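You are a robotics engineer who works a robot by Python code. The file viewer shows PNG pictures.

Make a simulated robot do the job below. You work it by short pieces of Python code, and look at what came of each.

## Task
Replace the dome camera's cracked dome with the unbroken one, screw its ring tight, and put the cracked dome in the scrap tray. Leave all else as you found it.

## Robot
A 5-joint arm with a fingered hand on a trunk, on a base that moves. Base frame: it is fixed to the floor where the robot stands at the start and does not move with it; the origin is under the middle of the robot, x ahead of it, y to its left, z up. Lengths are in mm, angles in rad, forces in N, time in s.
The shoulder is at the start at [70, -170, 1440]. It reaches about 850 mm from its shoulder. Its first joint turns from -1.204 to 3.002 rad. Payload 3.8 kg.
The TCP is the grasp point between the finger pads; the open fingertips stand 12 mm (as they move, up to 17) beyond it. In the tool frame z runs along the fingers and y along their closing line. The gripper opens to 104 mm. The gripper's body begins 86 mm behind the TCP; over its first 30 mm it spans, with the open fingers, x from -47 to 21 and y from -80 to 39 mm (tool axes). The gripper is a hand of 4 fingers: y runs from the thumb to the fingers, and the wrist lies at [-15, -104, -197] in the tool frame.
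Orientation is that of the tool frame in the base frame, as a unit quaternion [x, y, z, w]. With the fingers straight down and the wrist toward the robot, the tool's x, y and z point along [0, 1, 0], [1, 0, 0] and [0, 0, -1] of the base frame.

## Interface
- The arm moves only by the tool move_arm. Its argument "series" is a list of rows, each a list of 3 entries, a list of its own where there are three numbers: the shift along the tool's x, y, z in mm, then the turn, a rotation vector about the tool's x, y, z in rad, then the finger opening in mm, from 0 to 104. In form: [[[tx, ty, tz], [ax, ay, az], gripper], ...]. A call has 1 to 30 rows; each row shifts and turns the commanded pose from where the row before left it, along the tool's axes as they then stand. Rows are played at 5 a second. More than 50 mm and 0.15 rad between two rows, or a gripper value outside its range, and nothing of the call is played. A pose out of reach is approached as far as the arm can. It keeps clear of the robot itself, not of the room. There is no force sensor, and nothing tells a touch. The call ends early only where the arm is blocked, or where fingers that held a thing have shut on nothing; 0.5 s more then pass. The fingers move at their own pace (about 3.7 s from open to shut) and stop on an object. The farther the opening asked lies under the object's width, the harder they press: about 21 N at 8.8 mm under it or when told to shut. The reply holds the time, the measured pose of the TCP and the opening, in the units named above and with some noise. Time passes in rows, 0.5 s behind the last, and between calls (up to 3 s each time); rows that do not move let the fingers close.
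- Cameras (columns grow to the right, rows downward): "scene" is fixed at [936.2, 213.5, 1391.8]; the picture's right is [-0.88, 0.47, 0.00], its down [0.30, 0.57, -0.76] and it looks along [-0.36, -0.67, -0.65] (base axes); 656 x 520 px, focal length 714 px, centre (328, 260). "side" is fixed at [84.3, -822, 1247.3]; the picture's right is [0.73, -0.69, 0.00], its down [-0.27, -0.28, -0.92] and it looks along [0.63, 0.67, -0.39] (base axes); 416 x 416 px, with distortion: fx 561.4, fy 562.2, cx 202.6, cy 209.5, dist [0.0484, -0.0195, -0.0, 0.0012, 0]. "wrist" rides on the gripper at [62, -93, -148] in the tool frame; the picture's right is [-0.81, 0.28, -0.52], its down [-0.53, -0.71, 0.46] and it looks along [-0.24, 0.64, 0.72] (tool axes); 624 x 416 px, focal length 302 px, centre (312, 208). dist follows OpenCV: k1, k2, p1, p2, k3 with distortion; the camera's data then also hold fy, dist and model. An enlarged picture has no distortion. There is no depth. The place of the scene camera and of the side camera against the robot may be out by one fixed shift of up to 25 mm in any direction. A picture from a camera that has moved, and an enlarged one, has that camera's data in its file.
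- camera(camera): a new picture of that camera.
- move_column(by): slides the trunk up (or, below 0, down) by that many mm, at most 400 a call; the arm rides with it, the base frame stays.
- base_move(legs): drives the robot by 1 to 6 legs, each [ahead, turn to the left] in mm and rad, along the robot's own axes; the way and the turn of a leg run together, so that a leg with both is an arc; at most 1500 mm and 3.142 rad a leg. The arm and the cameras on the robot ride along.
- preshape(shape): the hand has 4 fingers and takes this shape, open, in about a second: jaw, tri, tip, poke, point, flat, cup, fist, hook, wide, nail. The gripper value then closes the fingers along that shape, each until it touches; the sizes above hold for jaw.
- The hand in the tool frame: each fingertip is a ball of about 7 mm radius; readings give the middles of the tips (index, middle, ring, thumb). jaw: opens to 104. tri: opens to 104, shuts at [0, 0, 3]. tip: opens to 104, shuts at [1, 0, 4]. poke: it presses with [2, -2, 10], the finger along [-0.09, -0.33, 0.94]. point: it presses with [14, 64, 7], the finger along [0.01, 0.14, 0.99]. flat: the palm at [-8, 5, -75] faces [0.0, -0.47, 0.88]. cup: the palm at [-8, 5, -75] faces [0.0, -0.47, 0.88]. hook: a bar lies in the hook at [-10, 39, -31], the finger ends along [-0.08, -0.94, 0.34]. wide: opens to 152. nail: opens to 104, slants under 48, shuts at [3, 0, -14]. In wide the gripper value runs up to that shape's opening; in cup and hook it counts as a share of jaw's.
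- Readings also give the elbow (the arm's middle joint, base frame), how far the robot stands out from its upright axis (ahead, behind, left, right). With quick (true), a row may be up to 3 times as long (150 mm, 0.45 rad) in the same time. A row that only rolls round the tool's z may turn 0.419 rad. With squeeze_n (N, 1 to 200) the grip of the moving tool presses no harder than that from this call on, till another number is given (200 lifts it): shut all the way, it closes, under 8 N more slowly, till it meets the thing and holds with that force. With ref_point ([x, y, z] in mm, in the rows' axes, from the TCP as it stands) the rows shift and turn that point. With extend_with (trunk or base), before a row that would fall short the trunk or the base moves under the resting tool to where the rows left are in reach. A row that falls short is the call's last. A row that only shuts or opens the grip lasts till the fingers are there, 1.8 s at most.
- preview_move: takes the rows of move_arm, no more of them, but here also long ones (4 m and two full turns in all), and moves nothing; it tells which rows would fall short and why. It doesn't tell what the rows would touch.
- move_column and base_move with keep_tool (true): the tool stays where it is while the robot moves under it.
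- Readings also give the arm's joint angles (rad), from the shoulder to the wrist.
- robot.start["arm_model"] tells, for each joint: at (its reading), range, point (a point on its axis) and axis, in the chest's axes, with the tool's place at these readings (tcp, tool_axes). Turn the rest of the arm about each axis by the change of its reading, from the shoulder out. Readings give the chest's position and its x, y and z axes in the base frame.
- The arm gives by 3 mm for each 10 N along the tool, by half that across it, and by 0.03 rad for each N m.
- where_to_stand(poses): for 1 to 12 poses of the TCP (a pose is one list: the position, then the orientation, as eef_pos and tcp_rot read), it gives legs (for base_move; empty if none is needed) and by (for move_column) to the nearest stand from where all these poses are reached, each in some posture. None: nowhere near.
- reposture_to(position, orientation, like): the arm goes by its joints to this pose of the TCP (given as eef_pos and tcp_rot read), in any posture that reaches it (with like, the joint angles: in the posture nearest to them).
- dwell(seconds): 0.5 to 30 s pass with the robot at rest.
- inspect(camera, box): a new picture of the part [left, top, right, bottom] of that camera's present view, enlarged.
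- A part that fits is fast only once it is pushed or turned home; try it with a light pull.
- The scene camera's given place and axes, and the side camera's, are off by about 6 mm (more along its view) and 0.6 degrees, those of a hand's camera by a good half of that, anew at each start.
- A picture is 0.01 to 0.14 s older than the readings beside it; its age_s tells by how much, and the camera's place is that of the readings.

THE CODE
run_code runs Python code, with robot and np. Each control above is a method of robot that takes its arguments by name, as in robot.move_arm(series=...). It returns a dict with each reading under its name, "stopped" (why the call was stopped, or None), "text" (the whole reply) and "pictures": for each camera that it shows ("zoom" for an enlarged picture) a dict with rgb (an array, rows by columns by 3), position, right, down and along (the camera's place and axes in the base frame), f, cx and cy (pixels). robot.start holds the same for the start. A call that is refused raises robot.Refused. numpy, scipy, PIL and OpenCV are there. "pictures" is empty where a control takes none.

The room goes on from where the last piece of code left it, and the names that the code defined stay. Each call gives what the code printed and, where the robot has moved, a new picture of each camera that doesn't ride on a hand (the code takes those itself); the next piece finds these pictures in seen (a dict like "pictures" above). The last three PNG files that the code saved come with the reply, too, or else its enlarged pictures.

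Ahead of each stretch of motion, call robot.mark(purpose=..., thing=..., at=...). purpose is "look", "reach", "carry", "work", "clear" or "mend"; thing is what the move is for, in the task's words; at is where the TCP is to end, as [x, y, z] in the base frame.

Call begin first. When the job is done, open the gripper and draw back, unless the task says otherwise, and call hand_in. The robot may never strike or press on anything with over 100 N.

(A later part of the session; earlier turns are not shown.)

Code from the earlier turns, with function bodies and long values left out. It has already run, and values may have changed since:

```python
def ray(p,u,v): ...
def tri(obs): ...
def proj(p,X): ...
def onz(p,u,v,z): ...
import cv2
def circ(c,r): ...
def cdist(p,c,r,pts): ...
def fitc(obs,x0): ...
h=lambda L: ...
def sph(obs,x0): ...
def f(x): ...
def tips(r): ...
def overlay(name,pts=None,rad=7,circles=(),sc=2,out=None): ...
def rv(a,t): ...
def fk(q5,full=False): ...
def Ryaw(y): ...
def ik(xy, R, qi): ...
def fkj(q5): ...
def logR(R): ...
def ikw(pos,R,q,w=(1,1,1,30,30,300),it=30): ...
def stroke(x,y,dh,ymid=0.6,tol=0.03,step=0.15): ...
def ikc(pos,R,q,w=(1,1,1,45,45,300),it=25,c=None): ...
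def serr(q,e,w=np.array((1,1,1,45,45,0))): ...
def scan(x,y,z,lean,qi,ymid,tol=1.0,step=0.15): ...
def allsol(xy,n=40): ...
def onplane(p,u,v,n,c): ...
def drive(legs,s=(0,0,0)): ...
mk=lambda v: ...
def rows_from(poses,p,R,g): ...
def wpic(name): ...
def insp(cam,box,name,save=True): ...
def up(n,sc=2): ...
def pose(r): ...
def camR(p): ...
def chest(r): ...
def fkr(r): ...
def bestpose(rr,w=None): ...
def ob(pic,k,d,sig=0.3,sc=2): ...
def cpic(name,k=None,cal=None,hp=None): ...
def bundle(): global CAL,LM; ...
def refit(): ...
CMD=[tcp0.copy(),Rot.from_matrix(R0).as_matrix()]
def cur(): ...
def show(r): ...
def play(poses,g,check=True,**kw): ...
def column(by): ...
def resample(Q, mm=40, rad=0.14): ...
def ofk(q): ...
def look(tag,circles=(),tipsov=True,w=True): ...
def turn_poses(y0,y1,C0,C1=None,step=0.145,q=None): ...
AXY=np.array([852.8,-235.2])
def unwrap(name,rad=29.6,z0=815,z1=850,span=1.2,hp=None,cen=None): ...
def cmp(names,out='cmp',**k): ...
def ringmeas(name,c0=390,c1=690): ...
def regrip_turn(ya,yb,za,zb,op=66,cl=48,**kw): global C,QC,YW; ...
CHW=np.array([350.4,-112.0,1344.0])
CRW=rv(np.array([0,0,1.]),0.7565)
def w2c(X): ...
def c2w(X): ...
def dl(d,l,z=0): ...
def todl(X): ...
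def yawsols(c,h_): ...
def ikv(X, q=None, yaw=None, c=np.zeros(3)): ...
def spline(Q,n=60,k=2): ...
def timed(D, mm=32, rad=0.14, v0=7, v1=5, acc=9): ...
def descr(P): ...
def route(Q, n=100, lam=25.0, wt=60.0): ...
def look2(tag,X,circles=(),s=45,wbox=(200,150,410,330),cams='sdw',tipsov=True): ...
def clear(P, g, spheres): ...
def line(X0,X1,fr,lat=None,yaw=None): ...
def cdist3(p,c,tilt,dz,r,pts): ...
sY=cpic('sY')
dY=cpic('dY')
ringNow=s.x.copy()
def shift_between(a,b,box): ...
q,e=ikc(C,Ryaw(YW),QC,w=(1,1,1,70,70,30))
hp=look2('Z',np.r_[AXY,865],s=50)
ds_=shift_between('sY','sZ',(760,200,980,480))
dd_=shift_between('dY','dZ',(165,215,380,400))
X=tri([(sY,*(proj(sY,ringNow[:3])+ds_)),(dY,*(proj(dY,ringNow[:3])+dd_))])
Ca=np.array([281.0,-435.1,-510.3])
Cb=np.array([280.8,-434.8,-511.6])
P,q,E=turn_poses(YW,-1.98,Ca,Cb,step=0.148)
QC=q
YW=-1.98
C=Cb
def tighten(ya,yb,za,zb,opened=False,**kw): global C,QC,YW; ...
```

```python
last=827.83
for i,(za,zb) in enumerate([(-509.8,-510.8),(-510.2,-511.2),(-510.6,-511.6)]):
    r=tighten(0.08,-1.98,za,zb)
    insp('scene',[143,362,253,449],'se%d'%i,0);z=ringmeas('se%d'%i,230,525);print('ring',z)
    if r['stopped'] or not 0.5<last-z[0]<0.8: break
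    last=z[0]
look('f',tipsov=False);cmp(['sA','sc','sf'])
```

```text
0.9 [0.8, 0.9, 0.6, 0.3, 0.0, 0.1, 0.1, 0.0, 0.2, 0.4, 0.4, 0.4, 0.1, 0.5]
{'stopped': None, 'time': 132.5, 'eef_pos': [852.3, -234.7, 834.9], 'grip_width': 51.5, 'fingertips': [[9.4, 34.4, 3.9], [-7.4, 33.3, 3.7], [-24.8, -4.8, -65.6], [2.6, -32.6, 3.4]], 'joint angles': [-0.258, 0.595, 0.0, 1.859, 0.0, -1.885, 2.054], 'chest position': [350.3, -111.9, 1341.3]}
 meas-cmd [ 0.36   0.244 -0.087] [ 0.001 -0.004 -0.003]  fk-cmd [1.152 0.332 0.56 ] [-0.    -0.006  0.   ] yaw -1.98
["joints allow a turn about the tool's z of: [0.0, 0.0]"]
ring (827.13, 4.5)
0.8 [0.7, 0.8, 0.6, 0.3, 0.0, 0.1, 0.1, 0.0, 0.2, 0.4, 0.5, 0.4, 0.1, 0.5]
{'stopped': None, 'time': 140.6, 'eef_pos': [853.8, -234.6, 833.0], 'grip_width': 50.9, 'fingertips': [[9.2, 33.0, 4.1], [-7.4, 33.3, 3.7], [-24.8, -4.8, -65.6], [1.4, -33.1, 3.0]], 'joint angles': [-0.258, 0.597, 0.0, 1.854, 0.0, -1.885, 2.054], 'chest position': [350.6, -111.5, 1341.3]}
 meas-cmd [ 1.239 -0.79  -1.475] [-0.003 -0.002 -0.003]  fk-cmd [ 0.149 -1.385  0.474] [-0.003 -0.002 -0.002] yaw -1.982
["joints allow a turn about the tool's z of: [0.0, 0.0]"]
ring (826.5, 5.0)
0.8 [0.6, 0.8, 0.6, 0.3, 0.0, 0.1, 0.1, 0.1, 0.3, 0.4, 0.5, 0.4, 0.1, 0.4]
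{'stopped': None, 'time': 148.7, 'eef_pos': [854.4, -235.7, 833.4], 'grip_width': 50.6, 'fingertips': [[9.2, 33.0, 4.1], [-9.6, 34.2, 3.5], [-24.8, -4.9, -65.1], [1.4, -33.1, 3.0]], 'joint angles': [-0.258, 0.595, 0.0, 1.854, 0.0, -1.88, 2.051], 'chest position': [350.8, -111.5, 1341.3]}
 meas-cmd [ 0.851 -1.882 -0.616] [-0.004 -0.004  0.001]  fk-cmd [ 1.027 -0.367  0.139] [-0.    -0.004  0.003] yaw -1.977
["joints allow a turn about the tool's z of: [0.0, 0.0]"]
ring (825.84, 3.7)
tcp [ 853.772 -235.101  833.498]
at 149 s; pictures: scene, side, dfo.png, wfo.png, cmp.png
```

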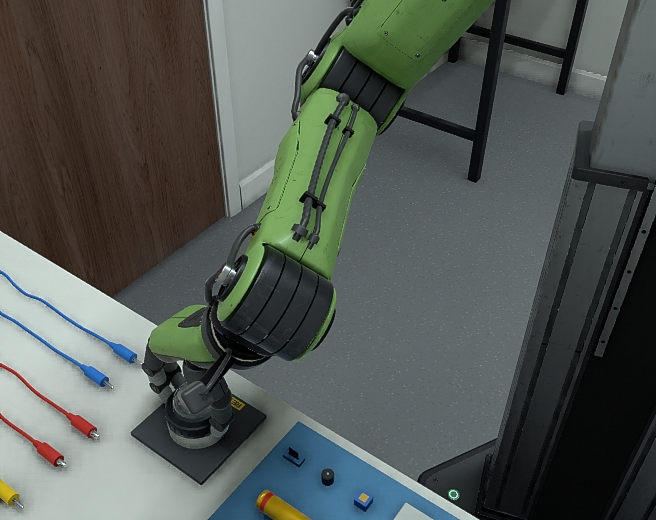

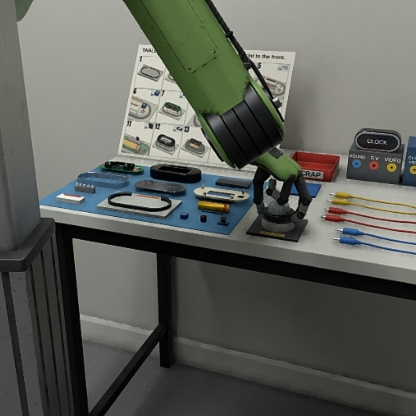

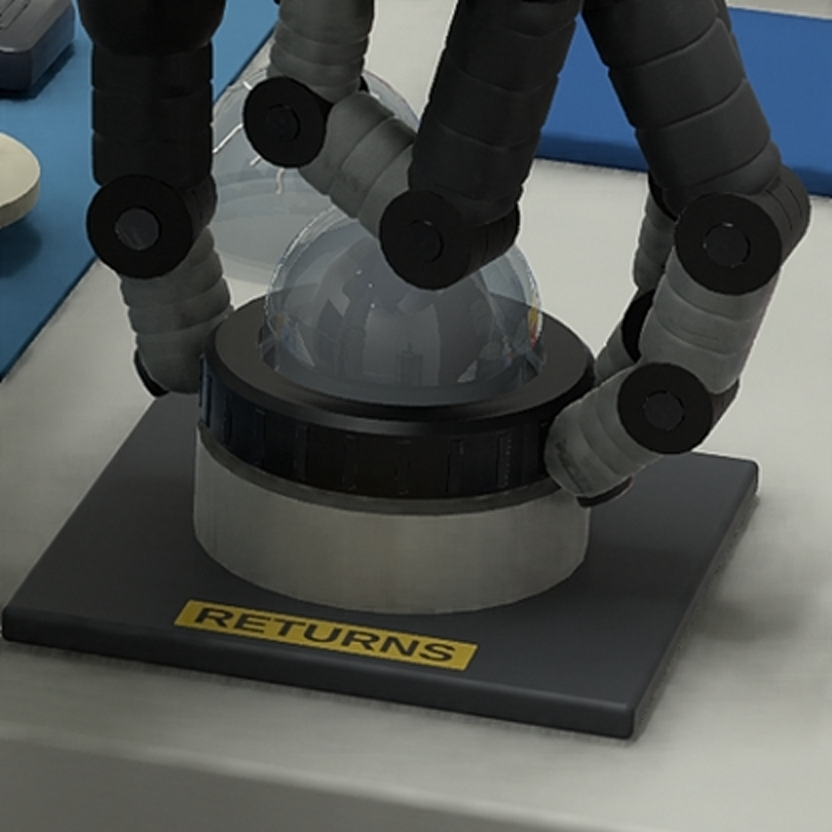

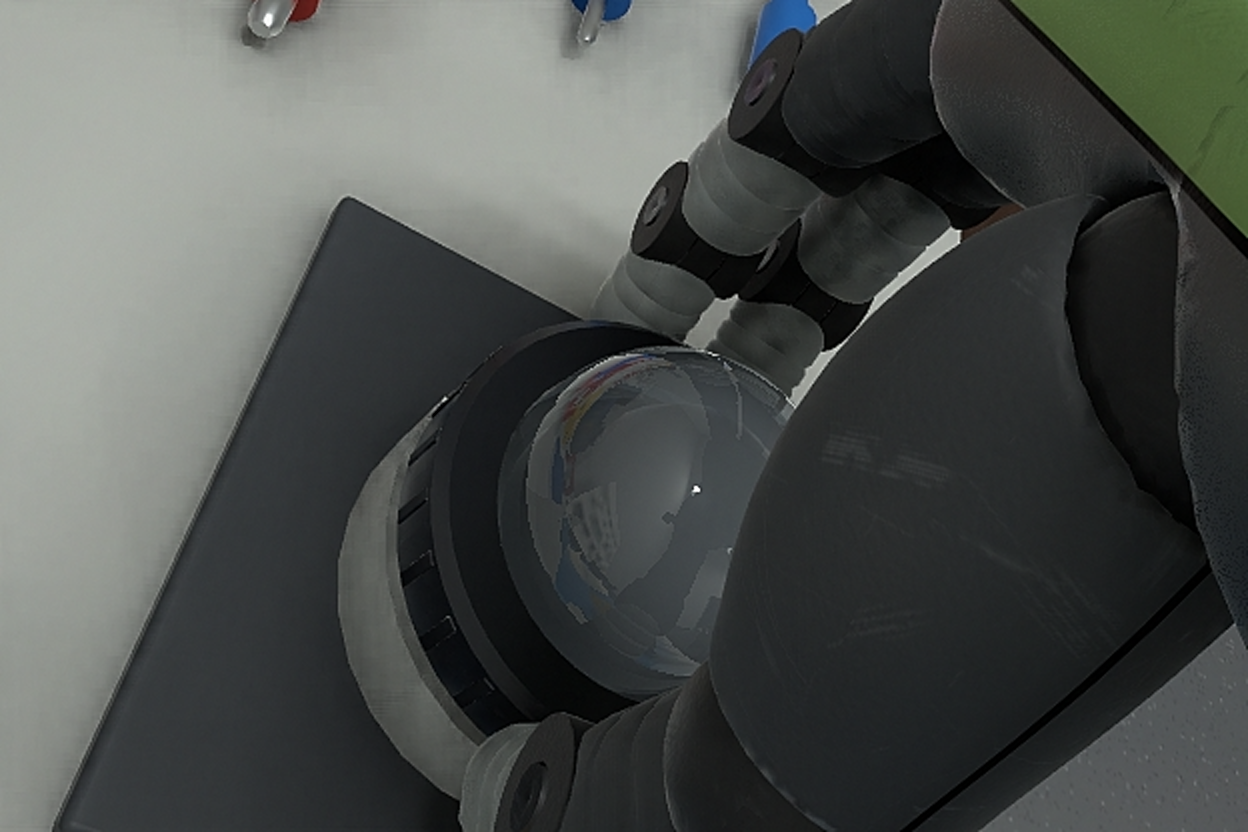

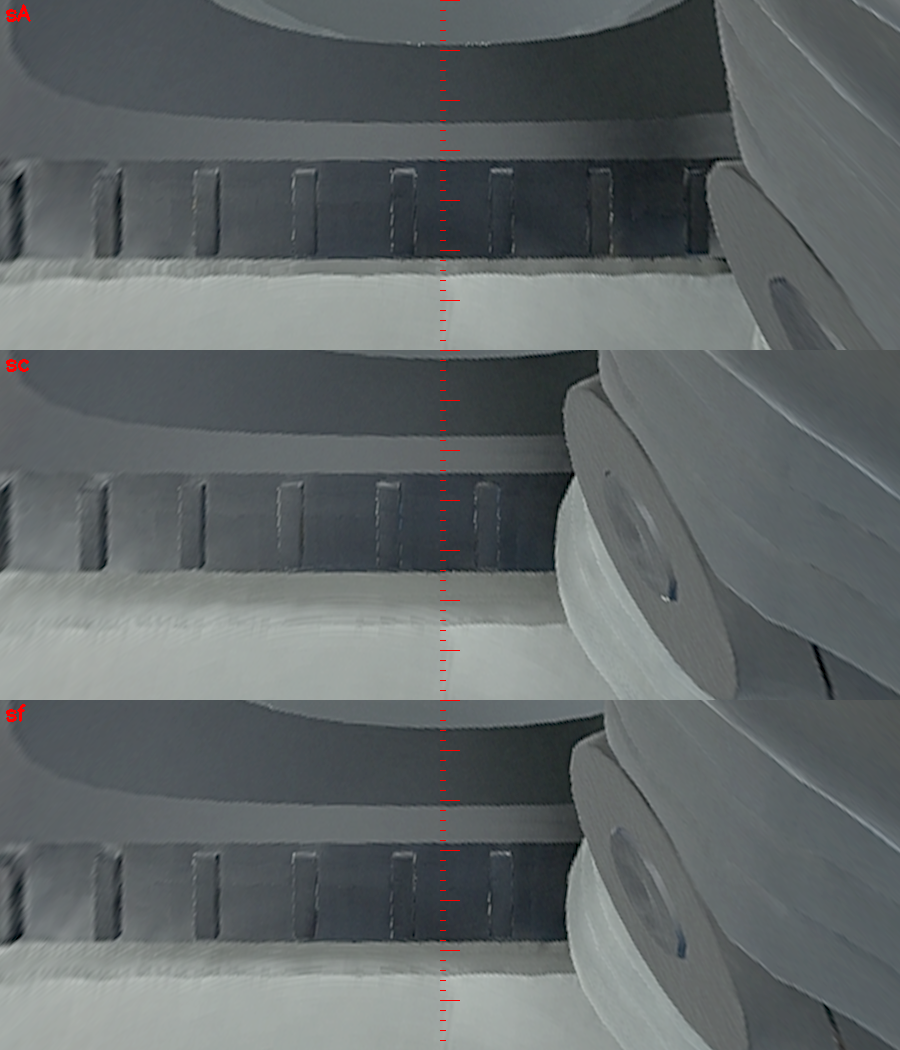

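```python
C[:2]=[280.5,-434.5]
for i,(za,zb) in enumerate([(-510.6,-511.5),(-510.6,-511.5)]):
    r=tighten(0.08,-1.98,za,zb)
    insp('scene',[143,362,253,449],'sg%d'%i,0);z=ringmeas('sg%d'%i,230,525);print('ring',z)
    if r['stopped'] or not 0.5<last-z[0]<0.8: break
    last=z[0]
look('h',tipsov=False);cmp(['sA','sf','sh']);print(ringmeas('sA',230,525))
```

```text
0.8 [0.6, 0.8, 0.6, 0.3, 0.0, 0.1, 0.1, 0.1, 0.3, 0.4, 0.5, 0.4, 0.1, 0.4]
{'stopped': None, 'time': 157.0, 'eef_pos': [853.2, -233.7, 833.8], 'grip_width': 51.5, 'fingertips': [[9.2, 34.0, 3.4], [-9.1, 33.9, 3.6], [-26.1, -3.3, -66.0], [1.5, -33.3, 2.9]], 'joint angles': [-0.26, 0.595, 0.0, 1.855, 0.0, -1.88, 2.054], 'chest position': [351.3, -110.8, 1340.9]}
 meas-cmd [0.965 0.081 0.042] [-0.002 -0.005  0.   ]  fk-cmd [ 0.627 -0.57  -0.156] [-0.001 -0.005  0.001] yaw -1.979
["joints allow a turn about the tool's z of: [0.0, 0.0]"]
ring (825.17, 5.5)
0.8 [0.6, 0.8, 0.6, 0.3, 0.0, 0.1, 0.1, 0.1, 0.3, 0.4, 0.5, 0.4, 0.1, 0.4]
{'stopped': None, 'time': 165.0, 'eef_pos': [854.5, -235.1, 834.0], 'grip_width': 51.5, 'fingertips': [[9.2, 34.0, 3.4], [-9.1, 34.0, 4.7], [-25.2, -4.3, -65.8], [0.7, -33.5, 3.1]], 'joint angles': [-0.26, 0.595, 0.0, 1.857, 0.0, -1.876, 2.053], 'chest position': [351.4, -111.1, 1340.9]}
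 meas-cmd [ 1.041 -1.622  0.288] [ 0.    -0.005  0.004]  fk-cmd [ 1.932 -0.147  0.088] [-0.    -0.009  0.005] yaw -1.975
["joints allow a turn about the tool's z of: [0.0, 0.0]"]
ring (824.51, 7.0)
tcp [ 854.036 -234.358  833.587]
(824.13, 4.8)
at 165 s; pictures: scene, side, dho.png, who.png, cmp.png
```

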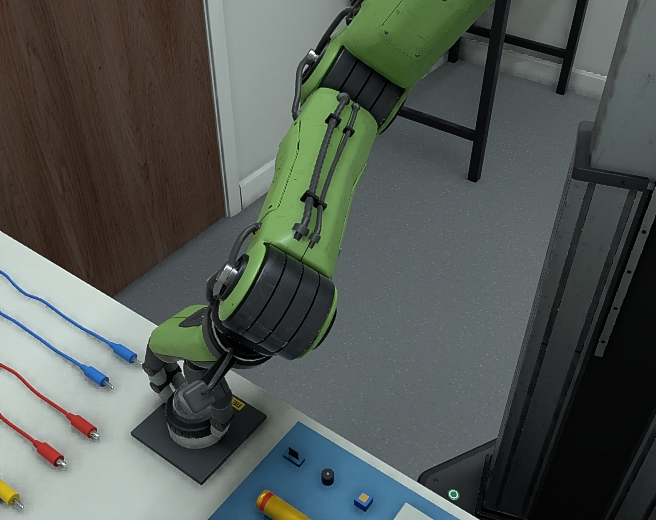

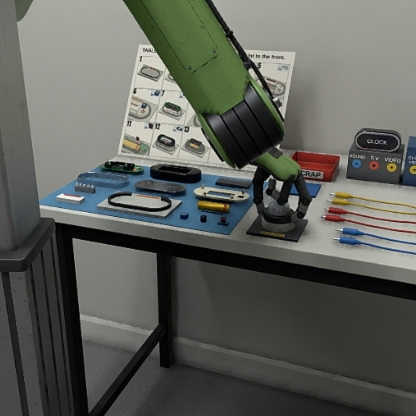

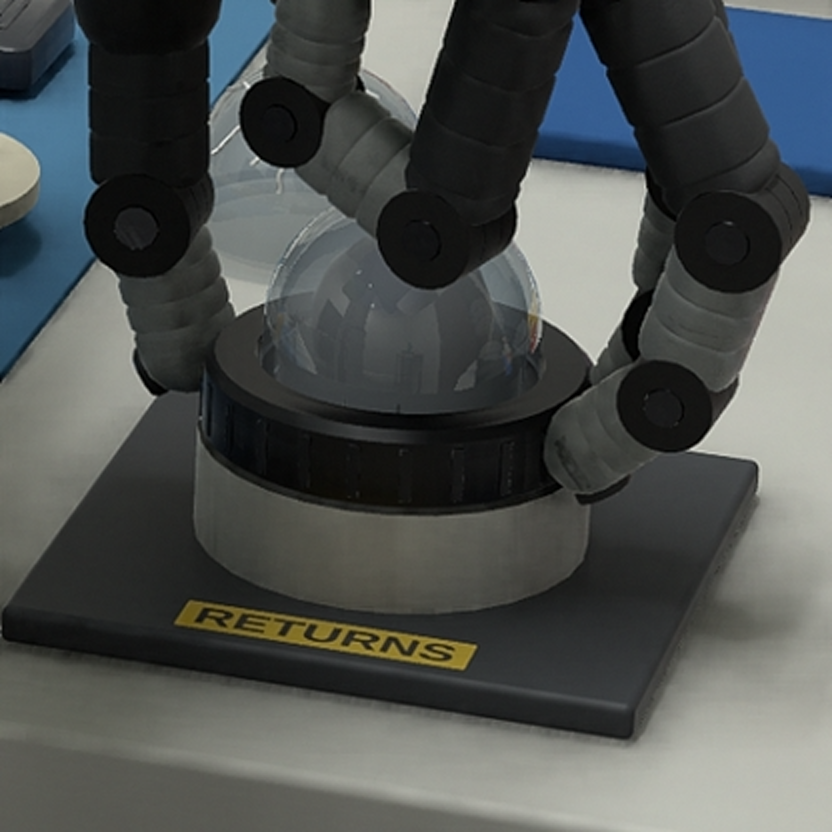

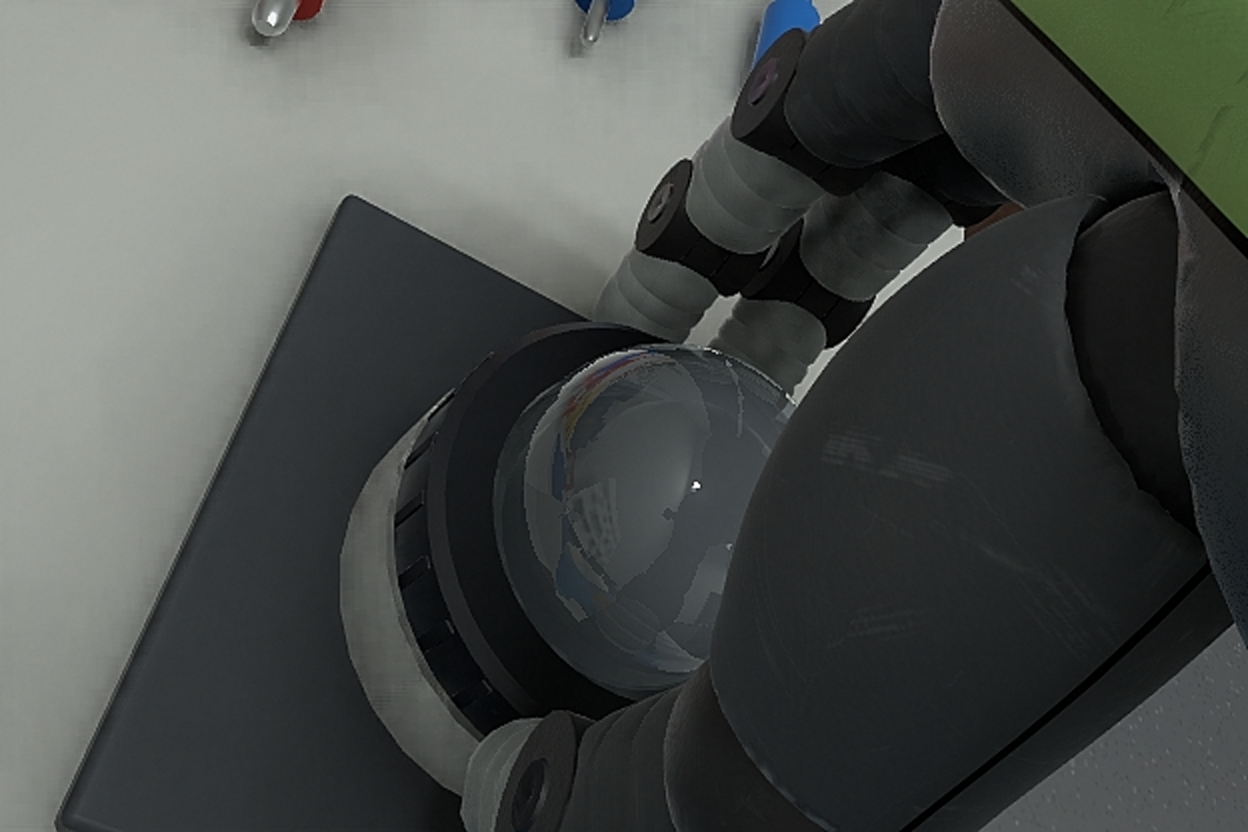

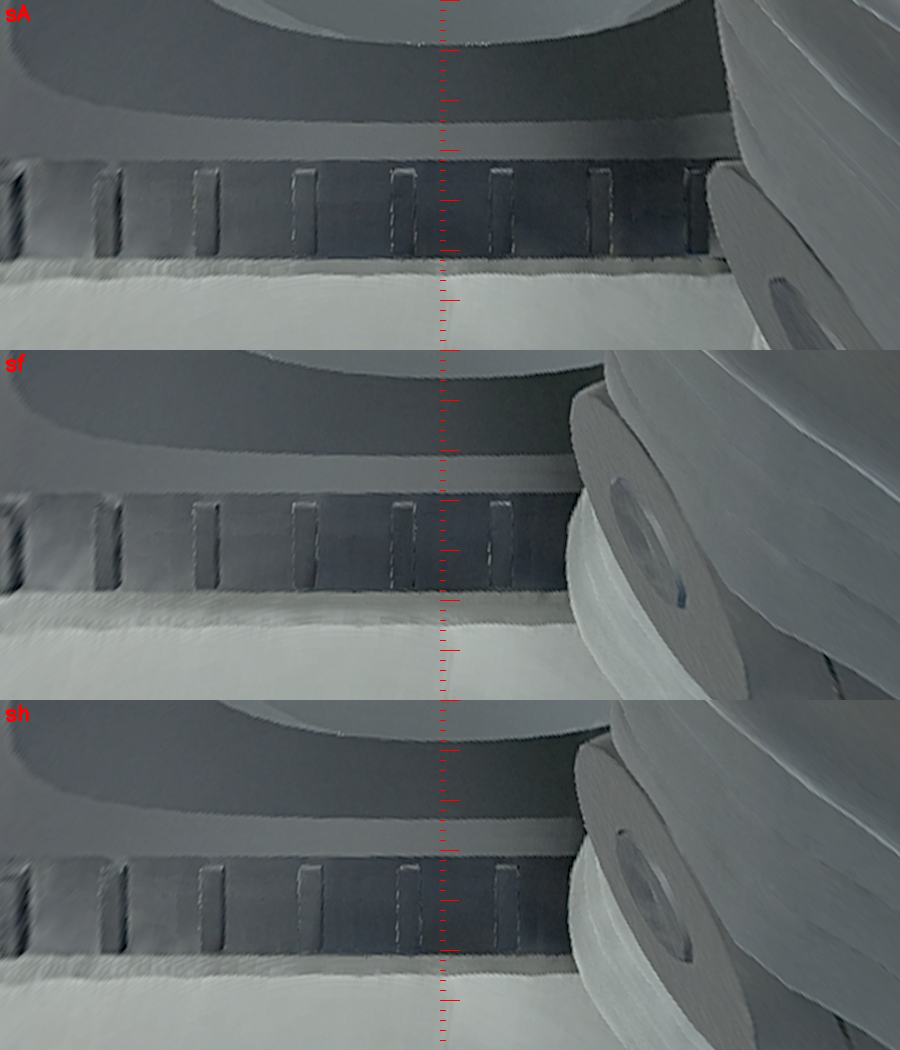

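```python
def ribphase(name,c0=250,c1=643):
    im=unwrap(name).astype(float).mean(2);zb=ringmeas(name,c0,c1)[0];i=int(round((850-zb)*10))
    band=im[i-85:i-12].mean(0);g=np.abs(np.gradient(cv2.GaussianBlur(band[None],(7,1),1.2)[0]))
    sc_=g+np.roll(g,-22);per=np.radians(15)/(2.4/899);offs=np.arange(0,per,0.25)
    val=[np.mean([np.interp(x,np.arange(900),sc_) for x in o+per*np.arange(10) if c0<=x<c1]) for o in offs]
    return zb,round(float((offs[int(np.argmax(val))]+11)/per*15%15),2)
print([ribphase(n,150,520) for n in ('sA','sb','sc','se0','se1','se2','sg0','sg1')])
r=tighten(-0.08,-1.22,-511,-511.5)
look('i',tipsov=False);print(ribphase('si'),ribphase('sA'));cmp(['sA','sh','si'])
```

```text
[(824.13, 1.8), (828.47, 13.12), (827.83, 14.65), (827.14, 14.8), (826.5, 1.52), (825.84, 1.76), (825.17, 2.56), (824.5, 2.72)]
0.7 [0.7, 0.6, 0.3, 0.0, 0.1, 0.1, 0.1, 0.3]
{'stopped': None, 'time': 171.9, 'eef_pos': [852.8, -234.6, 833.5], 'grip_width': 51.5, 'fingertips': [[9.4, 34.6, 4.7], [-8.0, 34.8, 3.9], [-24.9, -4.4, -65.9], [1.0, -31.5, 3.6]], 'joint angles': [-0.557, 0.773, 0.0, 2.0, 0.0, -1.356, 1.674], 'chest position': [351.0, -110.9, 1340.9]}
 meas-cmd [ 0.24   0.028 -0.469] [ 0.004 -0.003  0.001]  fk-cmd [ 0.147  0.521 -0.826] [ 0.003 -0.002 -0.   ] yaw -1.22
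["joints allow a turn about the tool's z of: [0.698, -0.698]"]
tcp [ 852.644 -234.344  833.132]
(824.15, 8.22) (824.15, 1.33)
at 172 s; pictures: scene, side, dio.png, wio.png, cmp.png
```

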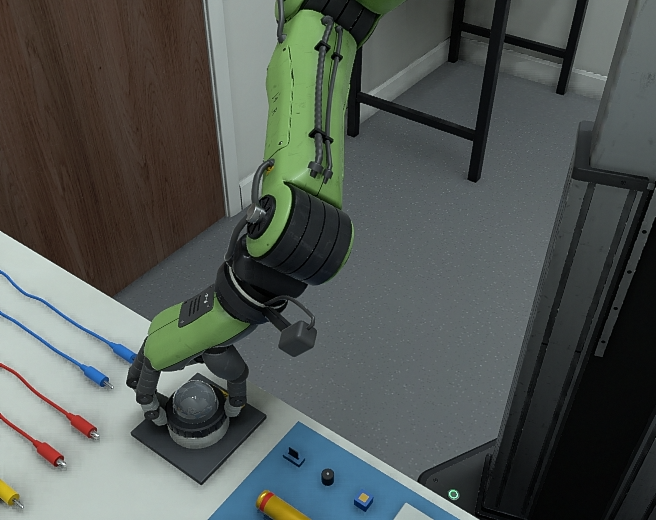

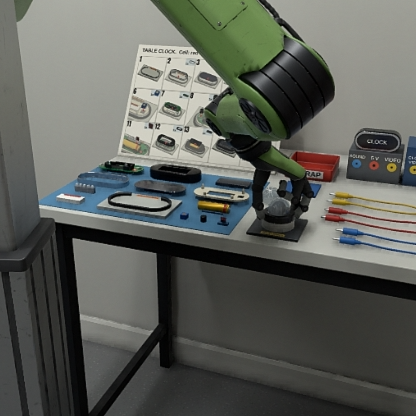

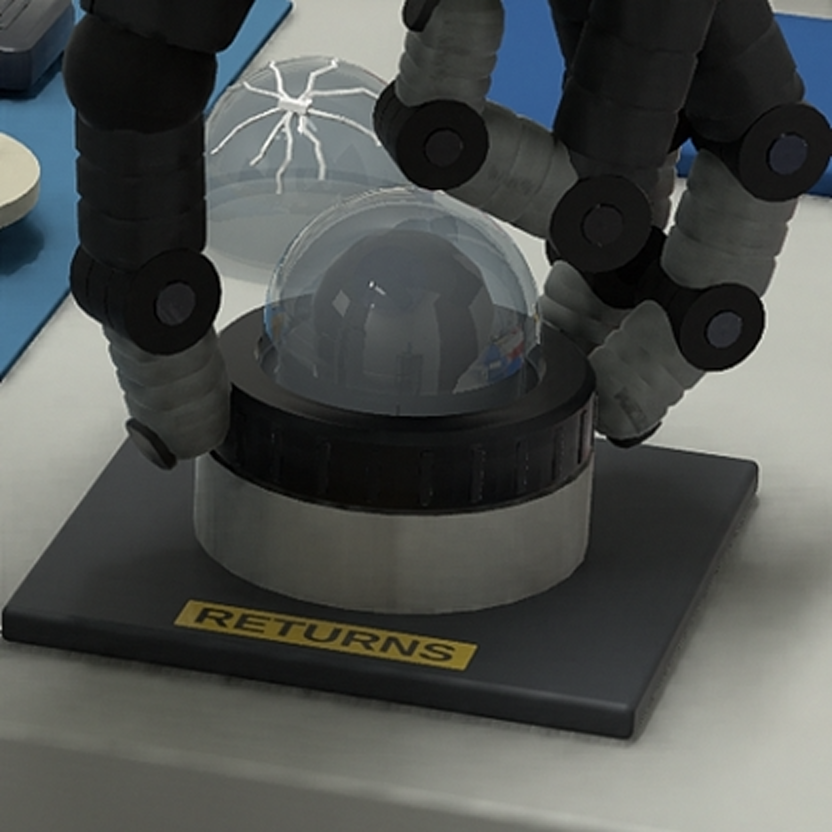

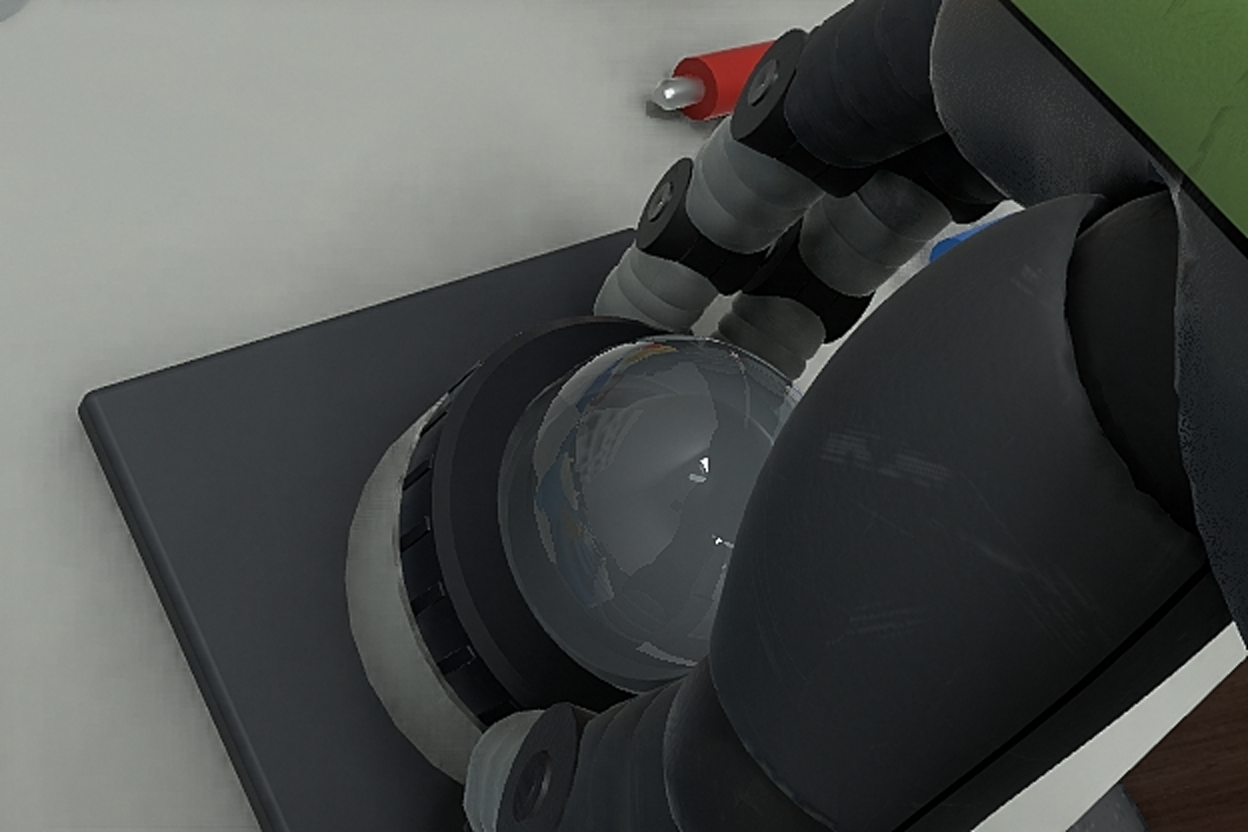

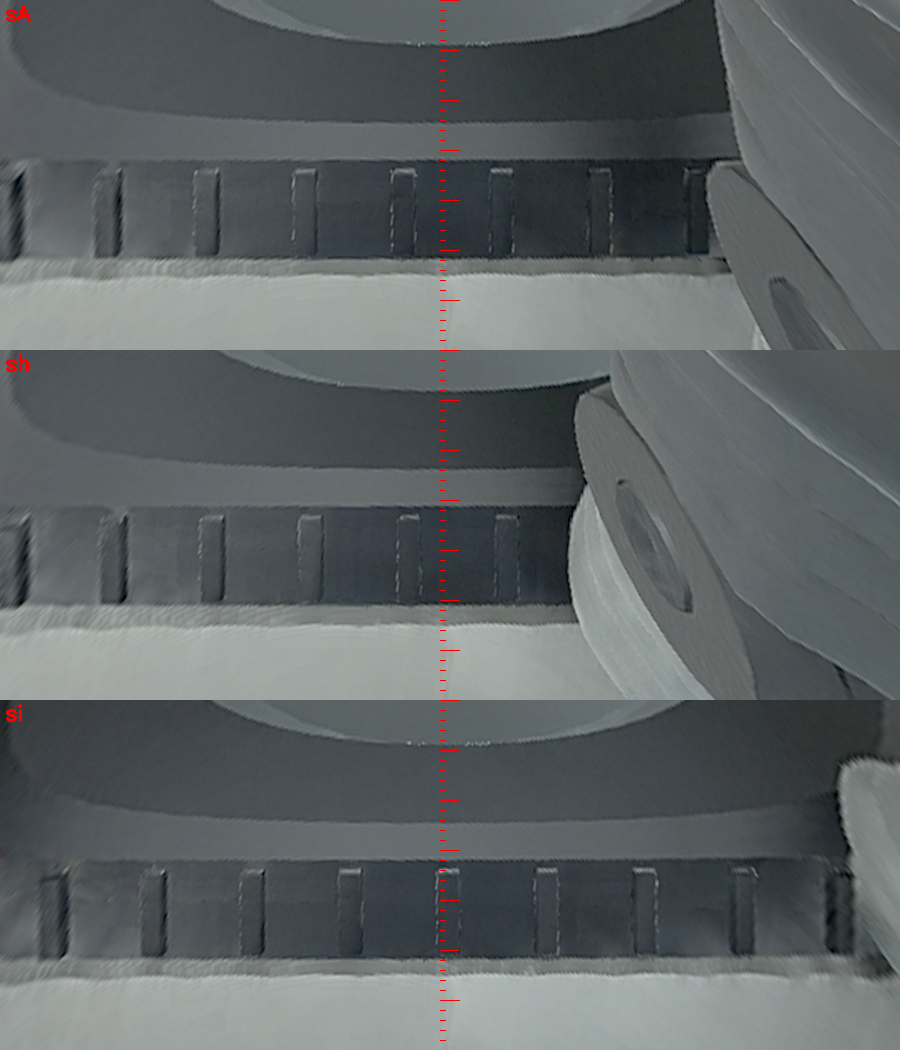

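```python
ph=ribphase('si')[1];names=['si']
for i in range(4):
    P,q,E=turn_poses(YW,YW-0.12,C);r=play(P,46);QC=q;YW-=0.12
    n='sj%d'%i;insp('scene',[143,362,253,449],n,0);names.append(n);z,p2=ribphase(n);d=(ph-p2+3)%15-3;ph=p2;print('step',i,'z',z,'ring turned',round(d,2))
    if d<2.0 or r['stopped']:break
look('k',tipsov=False);cmp(names[-3:])
```

```text
{'stopped': None, 'time': 172.5, 'eef_pos': [853.0, -234.2, 833.4], 'grip_width': 51.5, 'fingertips': [[9.4, 34.6, 4.7], [-8.0, 34.8, 3.9], [-24.9, -4.4, -65.9], [1.0, -31.5, 3.6]], 'joint angles': [-0.506, 0.735, 0.0, 1.99, 0.0, -1.454, 1.719], 'chest position': [351.3, -110.5, 1340.9]}
 meas-cmd [ 0.315  0.111 -0.524] [ 0.002 -0.    -0.   ]  fk-cmd [ 0.805  0.922 -0.492] [ 0.003 -0.001  0.   ] yaw -1.34
["joints allow a turn about the tool's z of: [0.524, -0.873]"]
step 0 z 824.12 ring turned 5.77
{'stopped': None, 'time': 173.0, 'eef_pos': [852.2, -234.1, 832.8], 'grip_width': 51.3, 'fingertips': [[9.3, 35.3, 4.7], [-8.0, 34.8, 3.9], [-24.9, -4.4, -65.9], [0.6, -32.4, 3.0]], 'joint angles': [-0.463, 0.705, 0.0, 1.976, 0.0, -1.536, 1.78], 'chest position': [351.4, -110.5, 1340.9]}
 meas-cmd [-0.249  0.796 -1.138] [ 0.004 -0.008 -0.   ]  fk-cmd [ 1.119  0.846 -0.507] [ 0.004 -0.009  0.001] yaw -1.459
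["joints allow a turn about the tool's z of: [0.349, -1.047]"]
step 1 z 824.09 ring turned 5.71
{'stopped': None, 'time': 173.6, 'eef_pos': [852.7, -234.1, 832.9], 'grip_width': 51.2, 'fingertips': [[9.8, 33.4, 3.5], [-8.0, 34.8, 3.9], [-24.9, -4.4, -65.9], [-0.2, -32.5, 2.5]], 'joint angles': [-0.41, 0.674, 0.0, 1.953, 0.0, -1.627, 1.831], 'chest position': [351.2, -110.6, 1340.9]}
 meas-cmd [ 0.258  0.331 -1.062] [ 0.001 -0.002 -0.   ]  fk-cmd [ 1.921  0.259 -0.251] [ 0.002 -0.004  0.001] yaw -1.579
["joints allow a turn about the tool's z of: [0.175, -1.047]"]
step 2 z 824.06 ring turned 5.51
{'stopped': None, 'time': 174.2, 'eef_pos': [852.9, -233.4, 833.7], 'grip_width': 51.3, 'fingertips': [[9.8, 33.4, 3.5], [-8.0, 34.8, 3.9], [-24.9, -4.4, -65.9], [-0.2, -32.5, 2.5]], 'joint angles': [-0.365, 0.648, 0.0, 1.927, 0.0, -1.707, 1.888], 'chest position': [351.3, -110.3, 1340.9]}
 meas-cmd [ 0.816  0.555 -0.188] [ 0.002 -0.002  0.007]  fk-cmd [ 0.957 -0.285 -0.736] [0.001 0.    0.005] yaw -1.695
["joints allow a turn about the tool's z of: [0.175, -1.222]"]
step 3 z 824.05 ring turned 4.13
tcp [ 853.386 -233.669  833.153]
at 174 s; pictures: scene, side, dko.png, wko.png, cmp.png
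```

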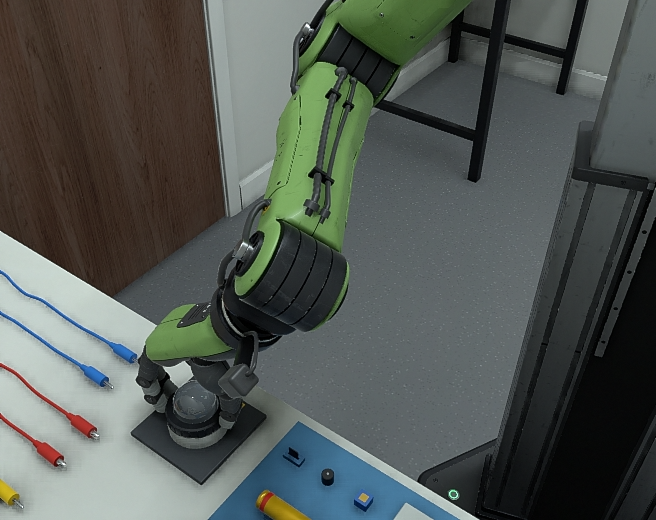

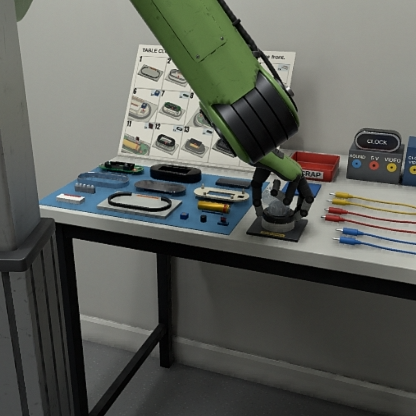

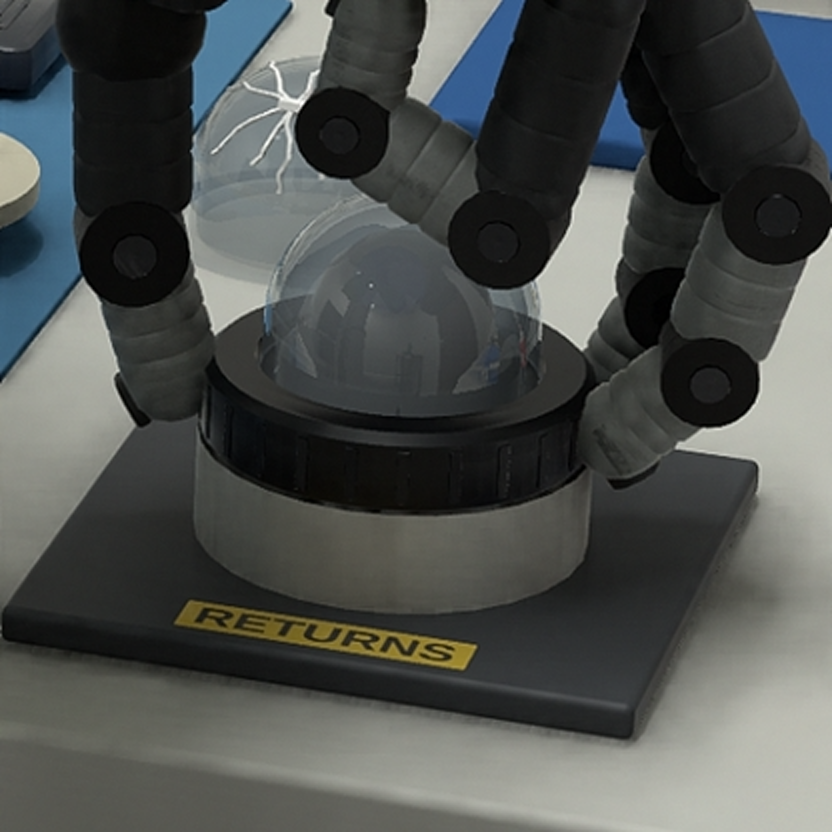

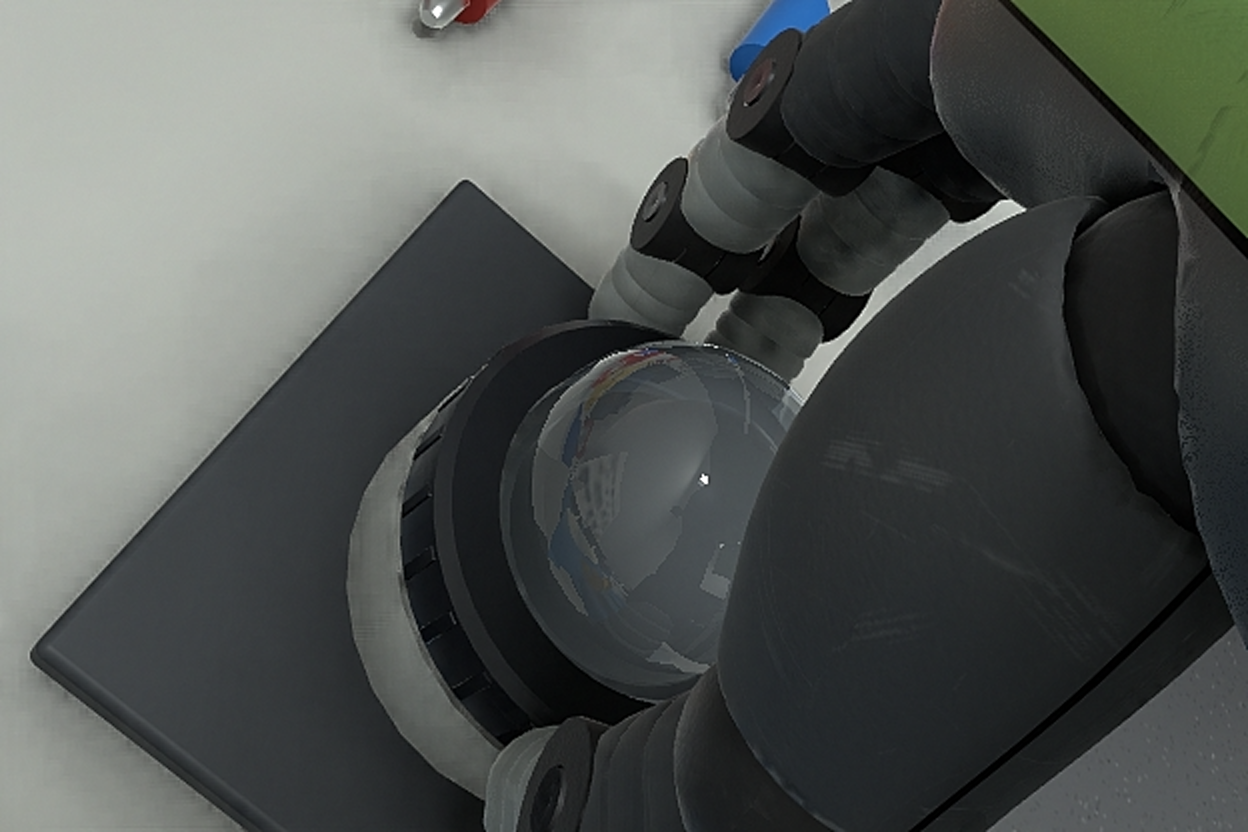

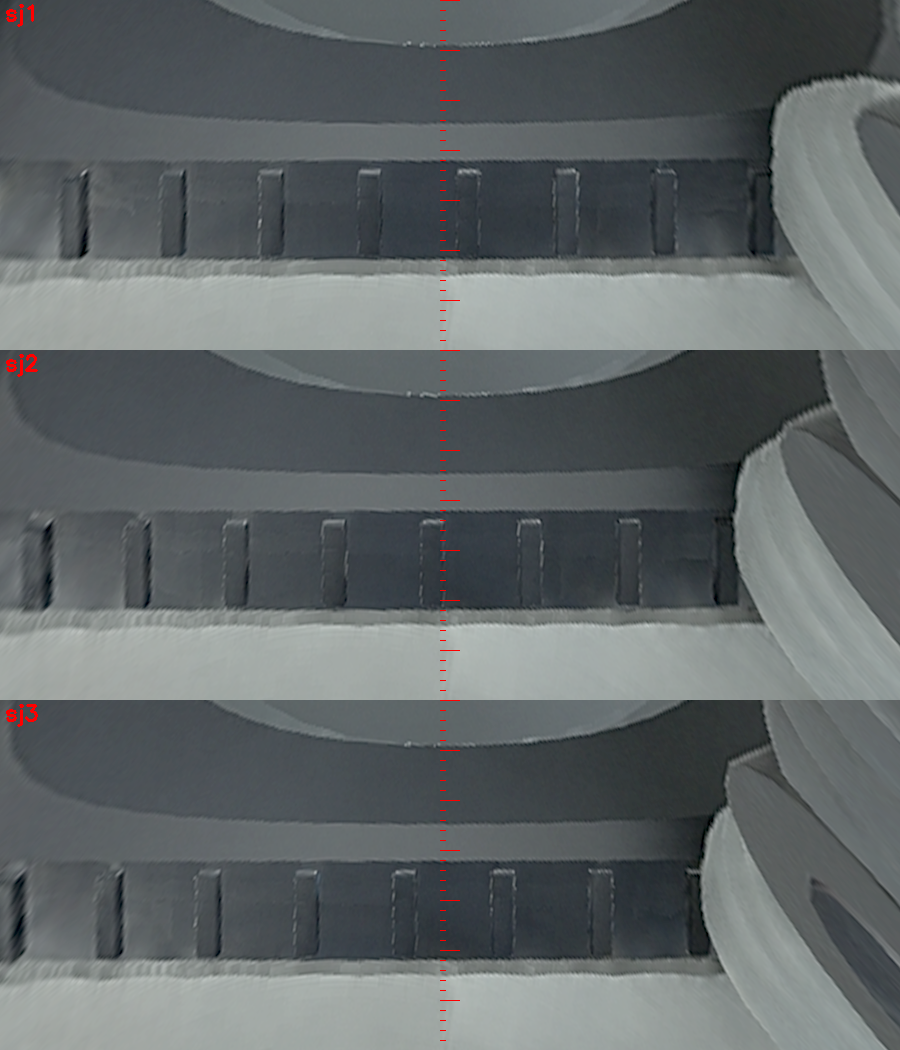

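```python
ph=ribphase('sj3',150,520)[1]
for i in range(4,6):
    P,q,E=turn_poses(YW,YW-0.13,C);r=play(P,46);QC=q;YW-=0.13
    n='sj%d'%i;insp('scene',[143,362,253,449],n,0);names.append(n);z,p2=ribphase(n,150,520);d=(ph-p2+3)%15-3;ph=p2;print('step',i,'z',z,'ring turned',round(d,2))
    if d<1.0 or r['stopped']:break
look('l',tipsov=False);cmp(names[-3:])
```

```text
{'stopped': None, 'time': 174.9, 'eef_pos': [852.0, -234.8, 833.2], 'grip_width': 51.1, 'fingertips': [[9.8, 33.4, 3.5], [-8.0, 34.8, 3.9], [-24.9, -4.4, -65.9], [-0.2, -32.5, 2.5]], 'joint angles': [-0.323, 0.625, 0.0, 1.902, 0.0, -1.787, 1.96], 'chest position': [351.1, -110.4, 1340.8]}
 meas-cmd [-0.733  0.03  -0.671] [-0.001 -0.002  0.01 ]  fk-cmd [-0.608 -0.397 -0.217] [-0.    -0.001  0.011] yaw -1.819
["joints allow a turn about the tool's z of: [0.0, -1.222]"]
step 4 z 824.02 ring turned 3.22
{'stopped': None, 'time': 175.6, 'eef_pos': [851.9, -235.0, 832.7], 'grip_width': 51.1, 'fingertips': [[9.8, 33.4, 3.5], [-8.2, 34.1, 3.5], [-24.9, -4.4, -65.9], [-2.1, -32.7, 3.2]], 'joint angles': [-0.272, 0.6, 0.0, 1.864, 0.0, -1.864, 2.028], 'chest position': [351.0, -111.0, 1340.9]}
 meas-cmd [-0.664  0.045 -1.2  ] [0.002 0.001 0.015]  fk-cmd [-0.262 -0.282 -0.437] [0.002 0.002 0.016] yaw -1.944
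["joints allow a turn about the tool's z of: [0.0, 0.0]"]
step 5 z 824.0 ring turned 4.13
tcp [ 852.326 -235.199  833.032]
at 176 s; pictures: scene, side, dlo.png, wlo.png, cmp.png
```

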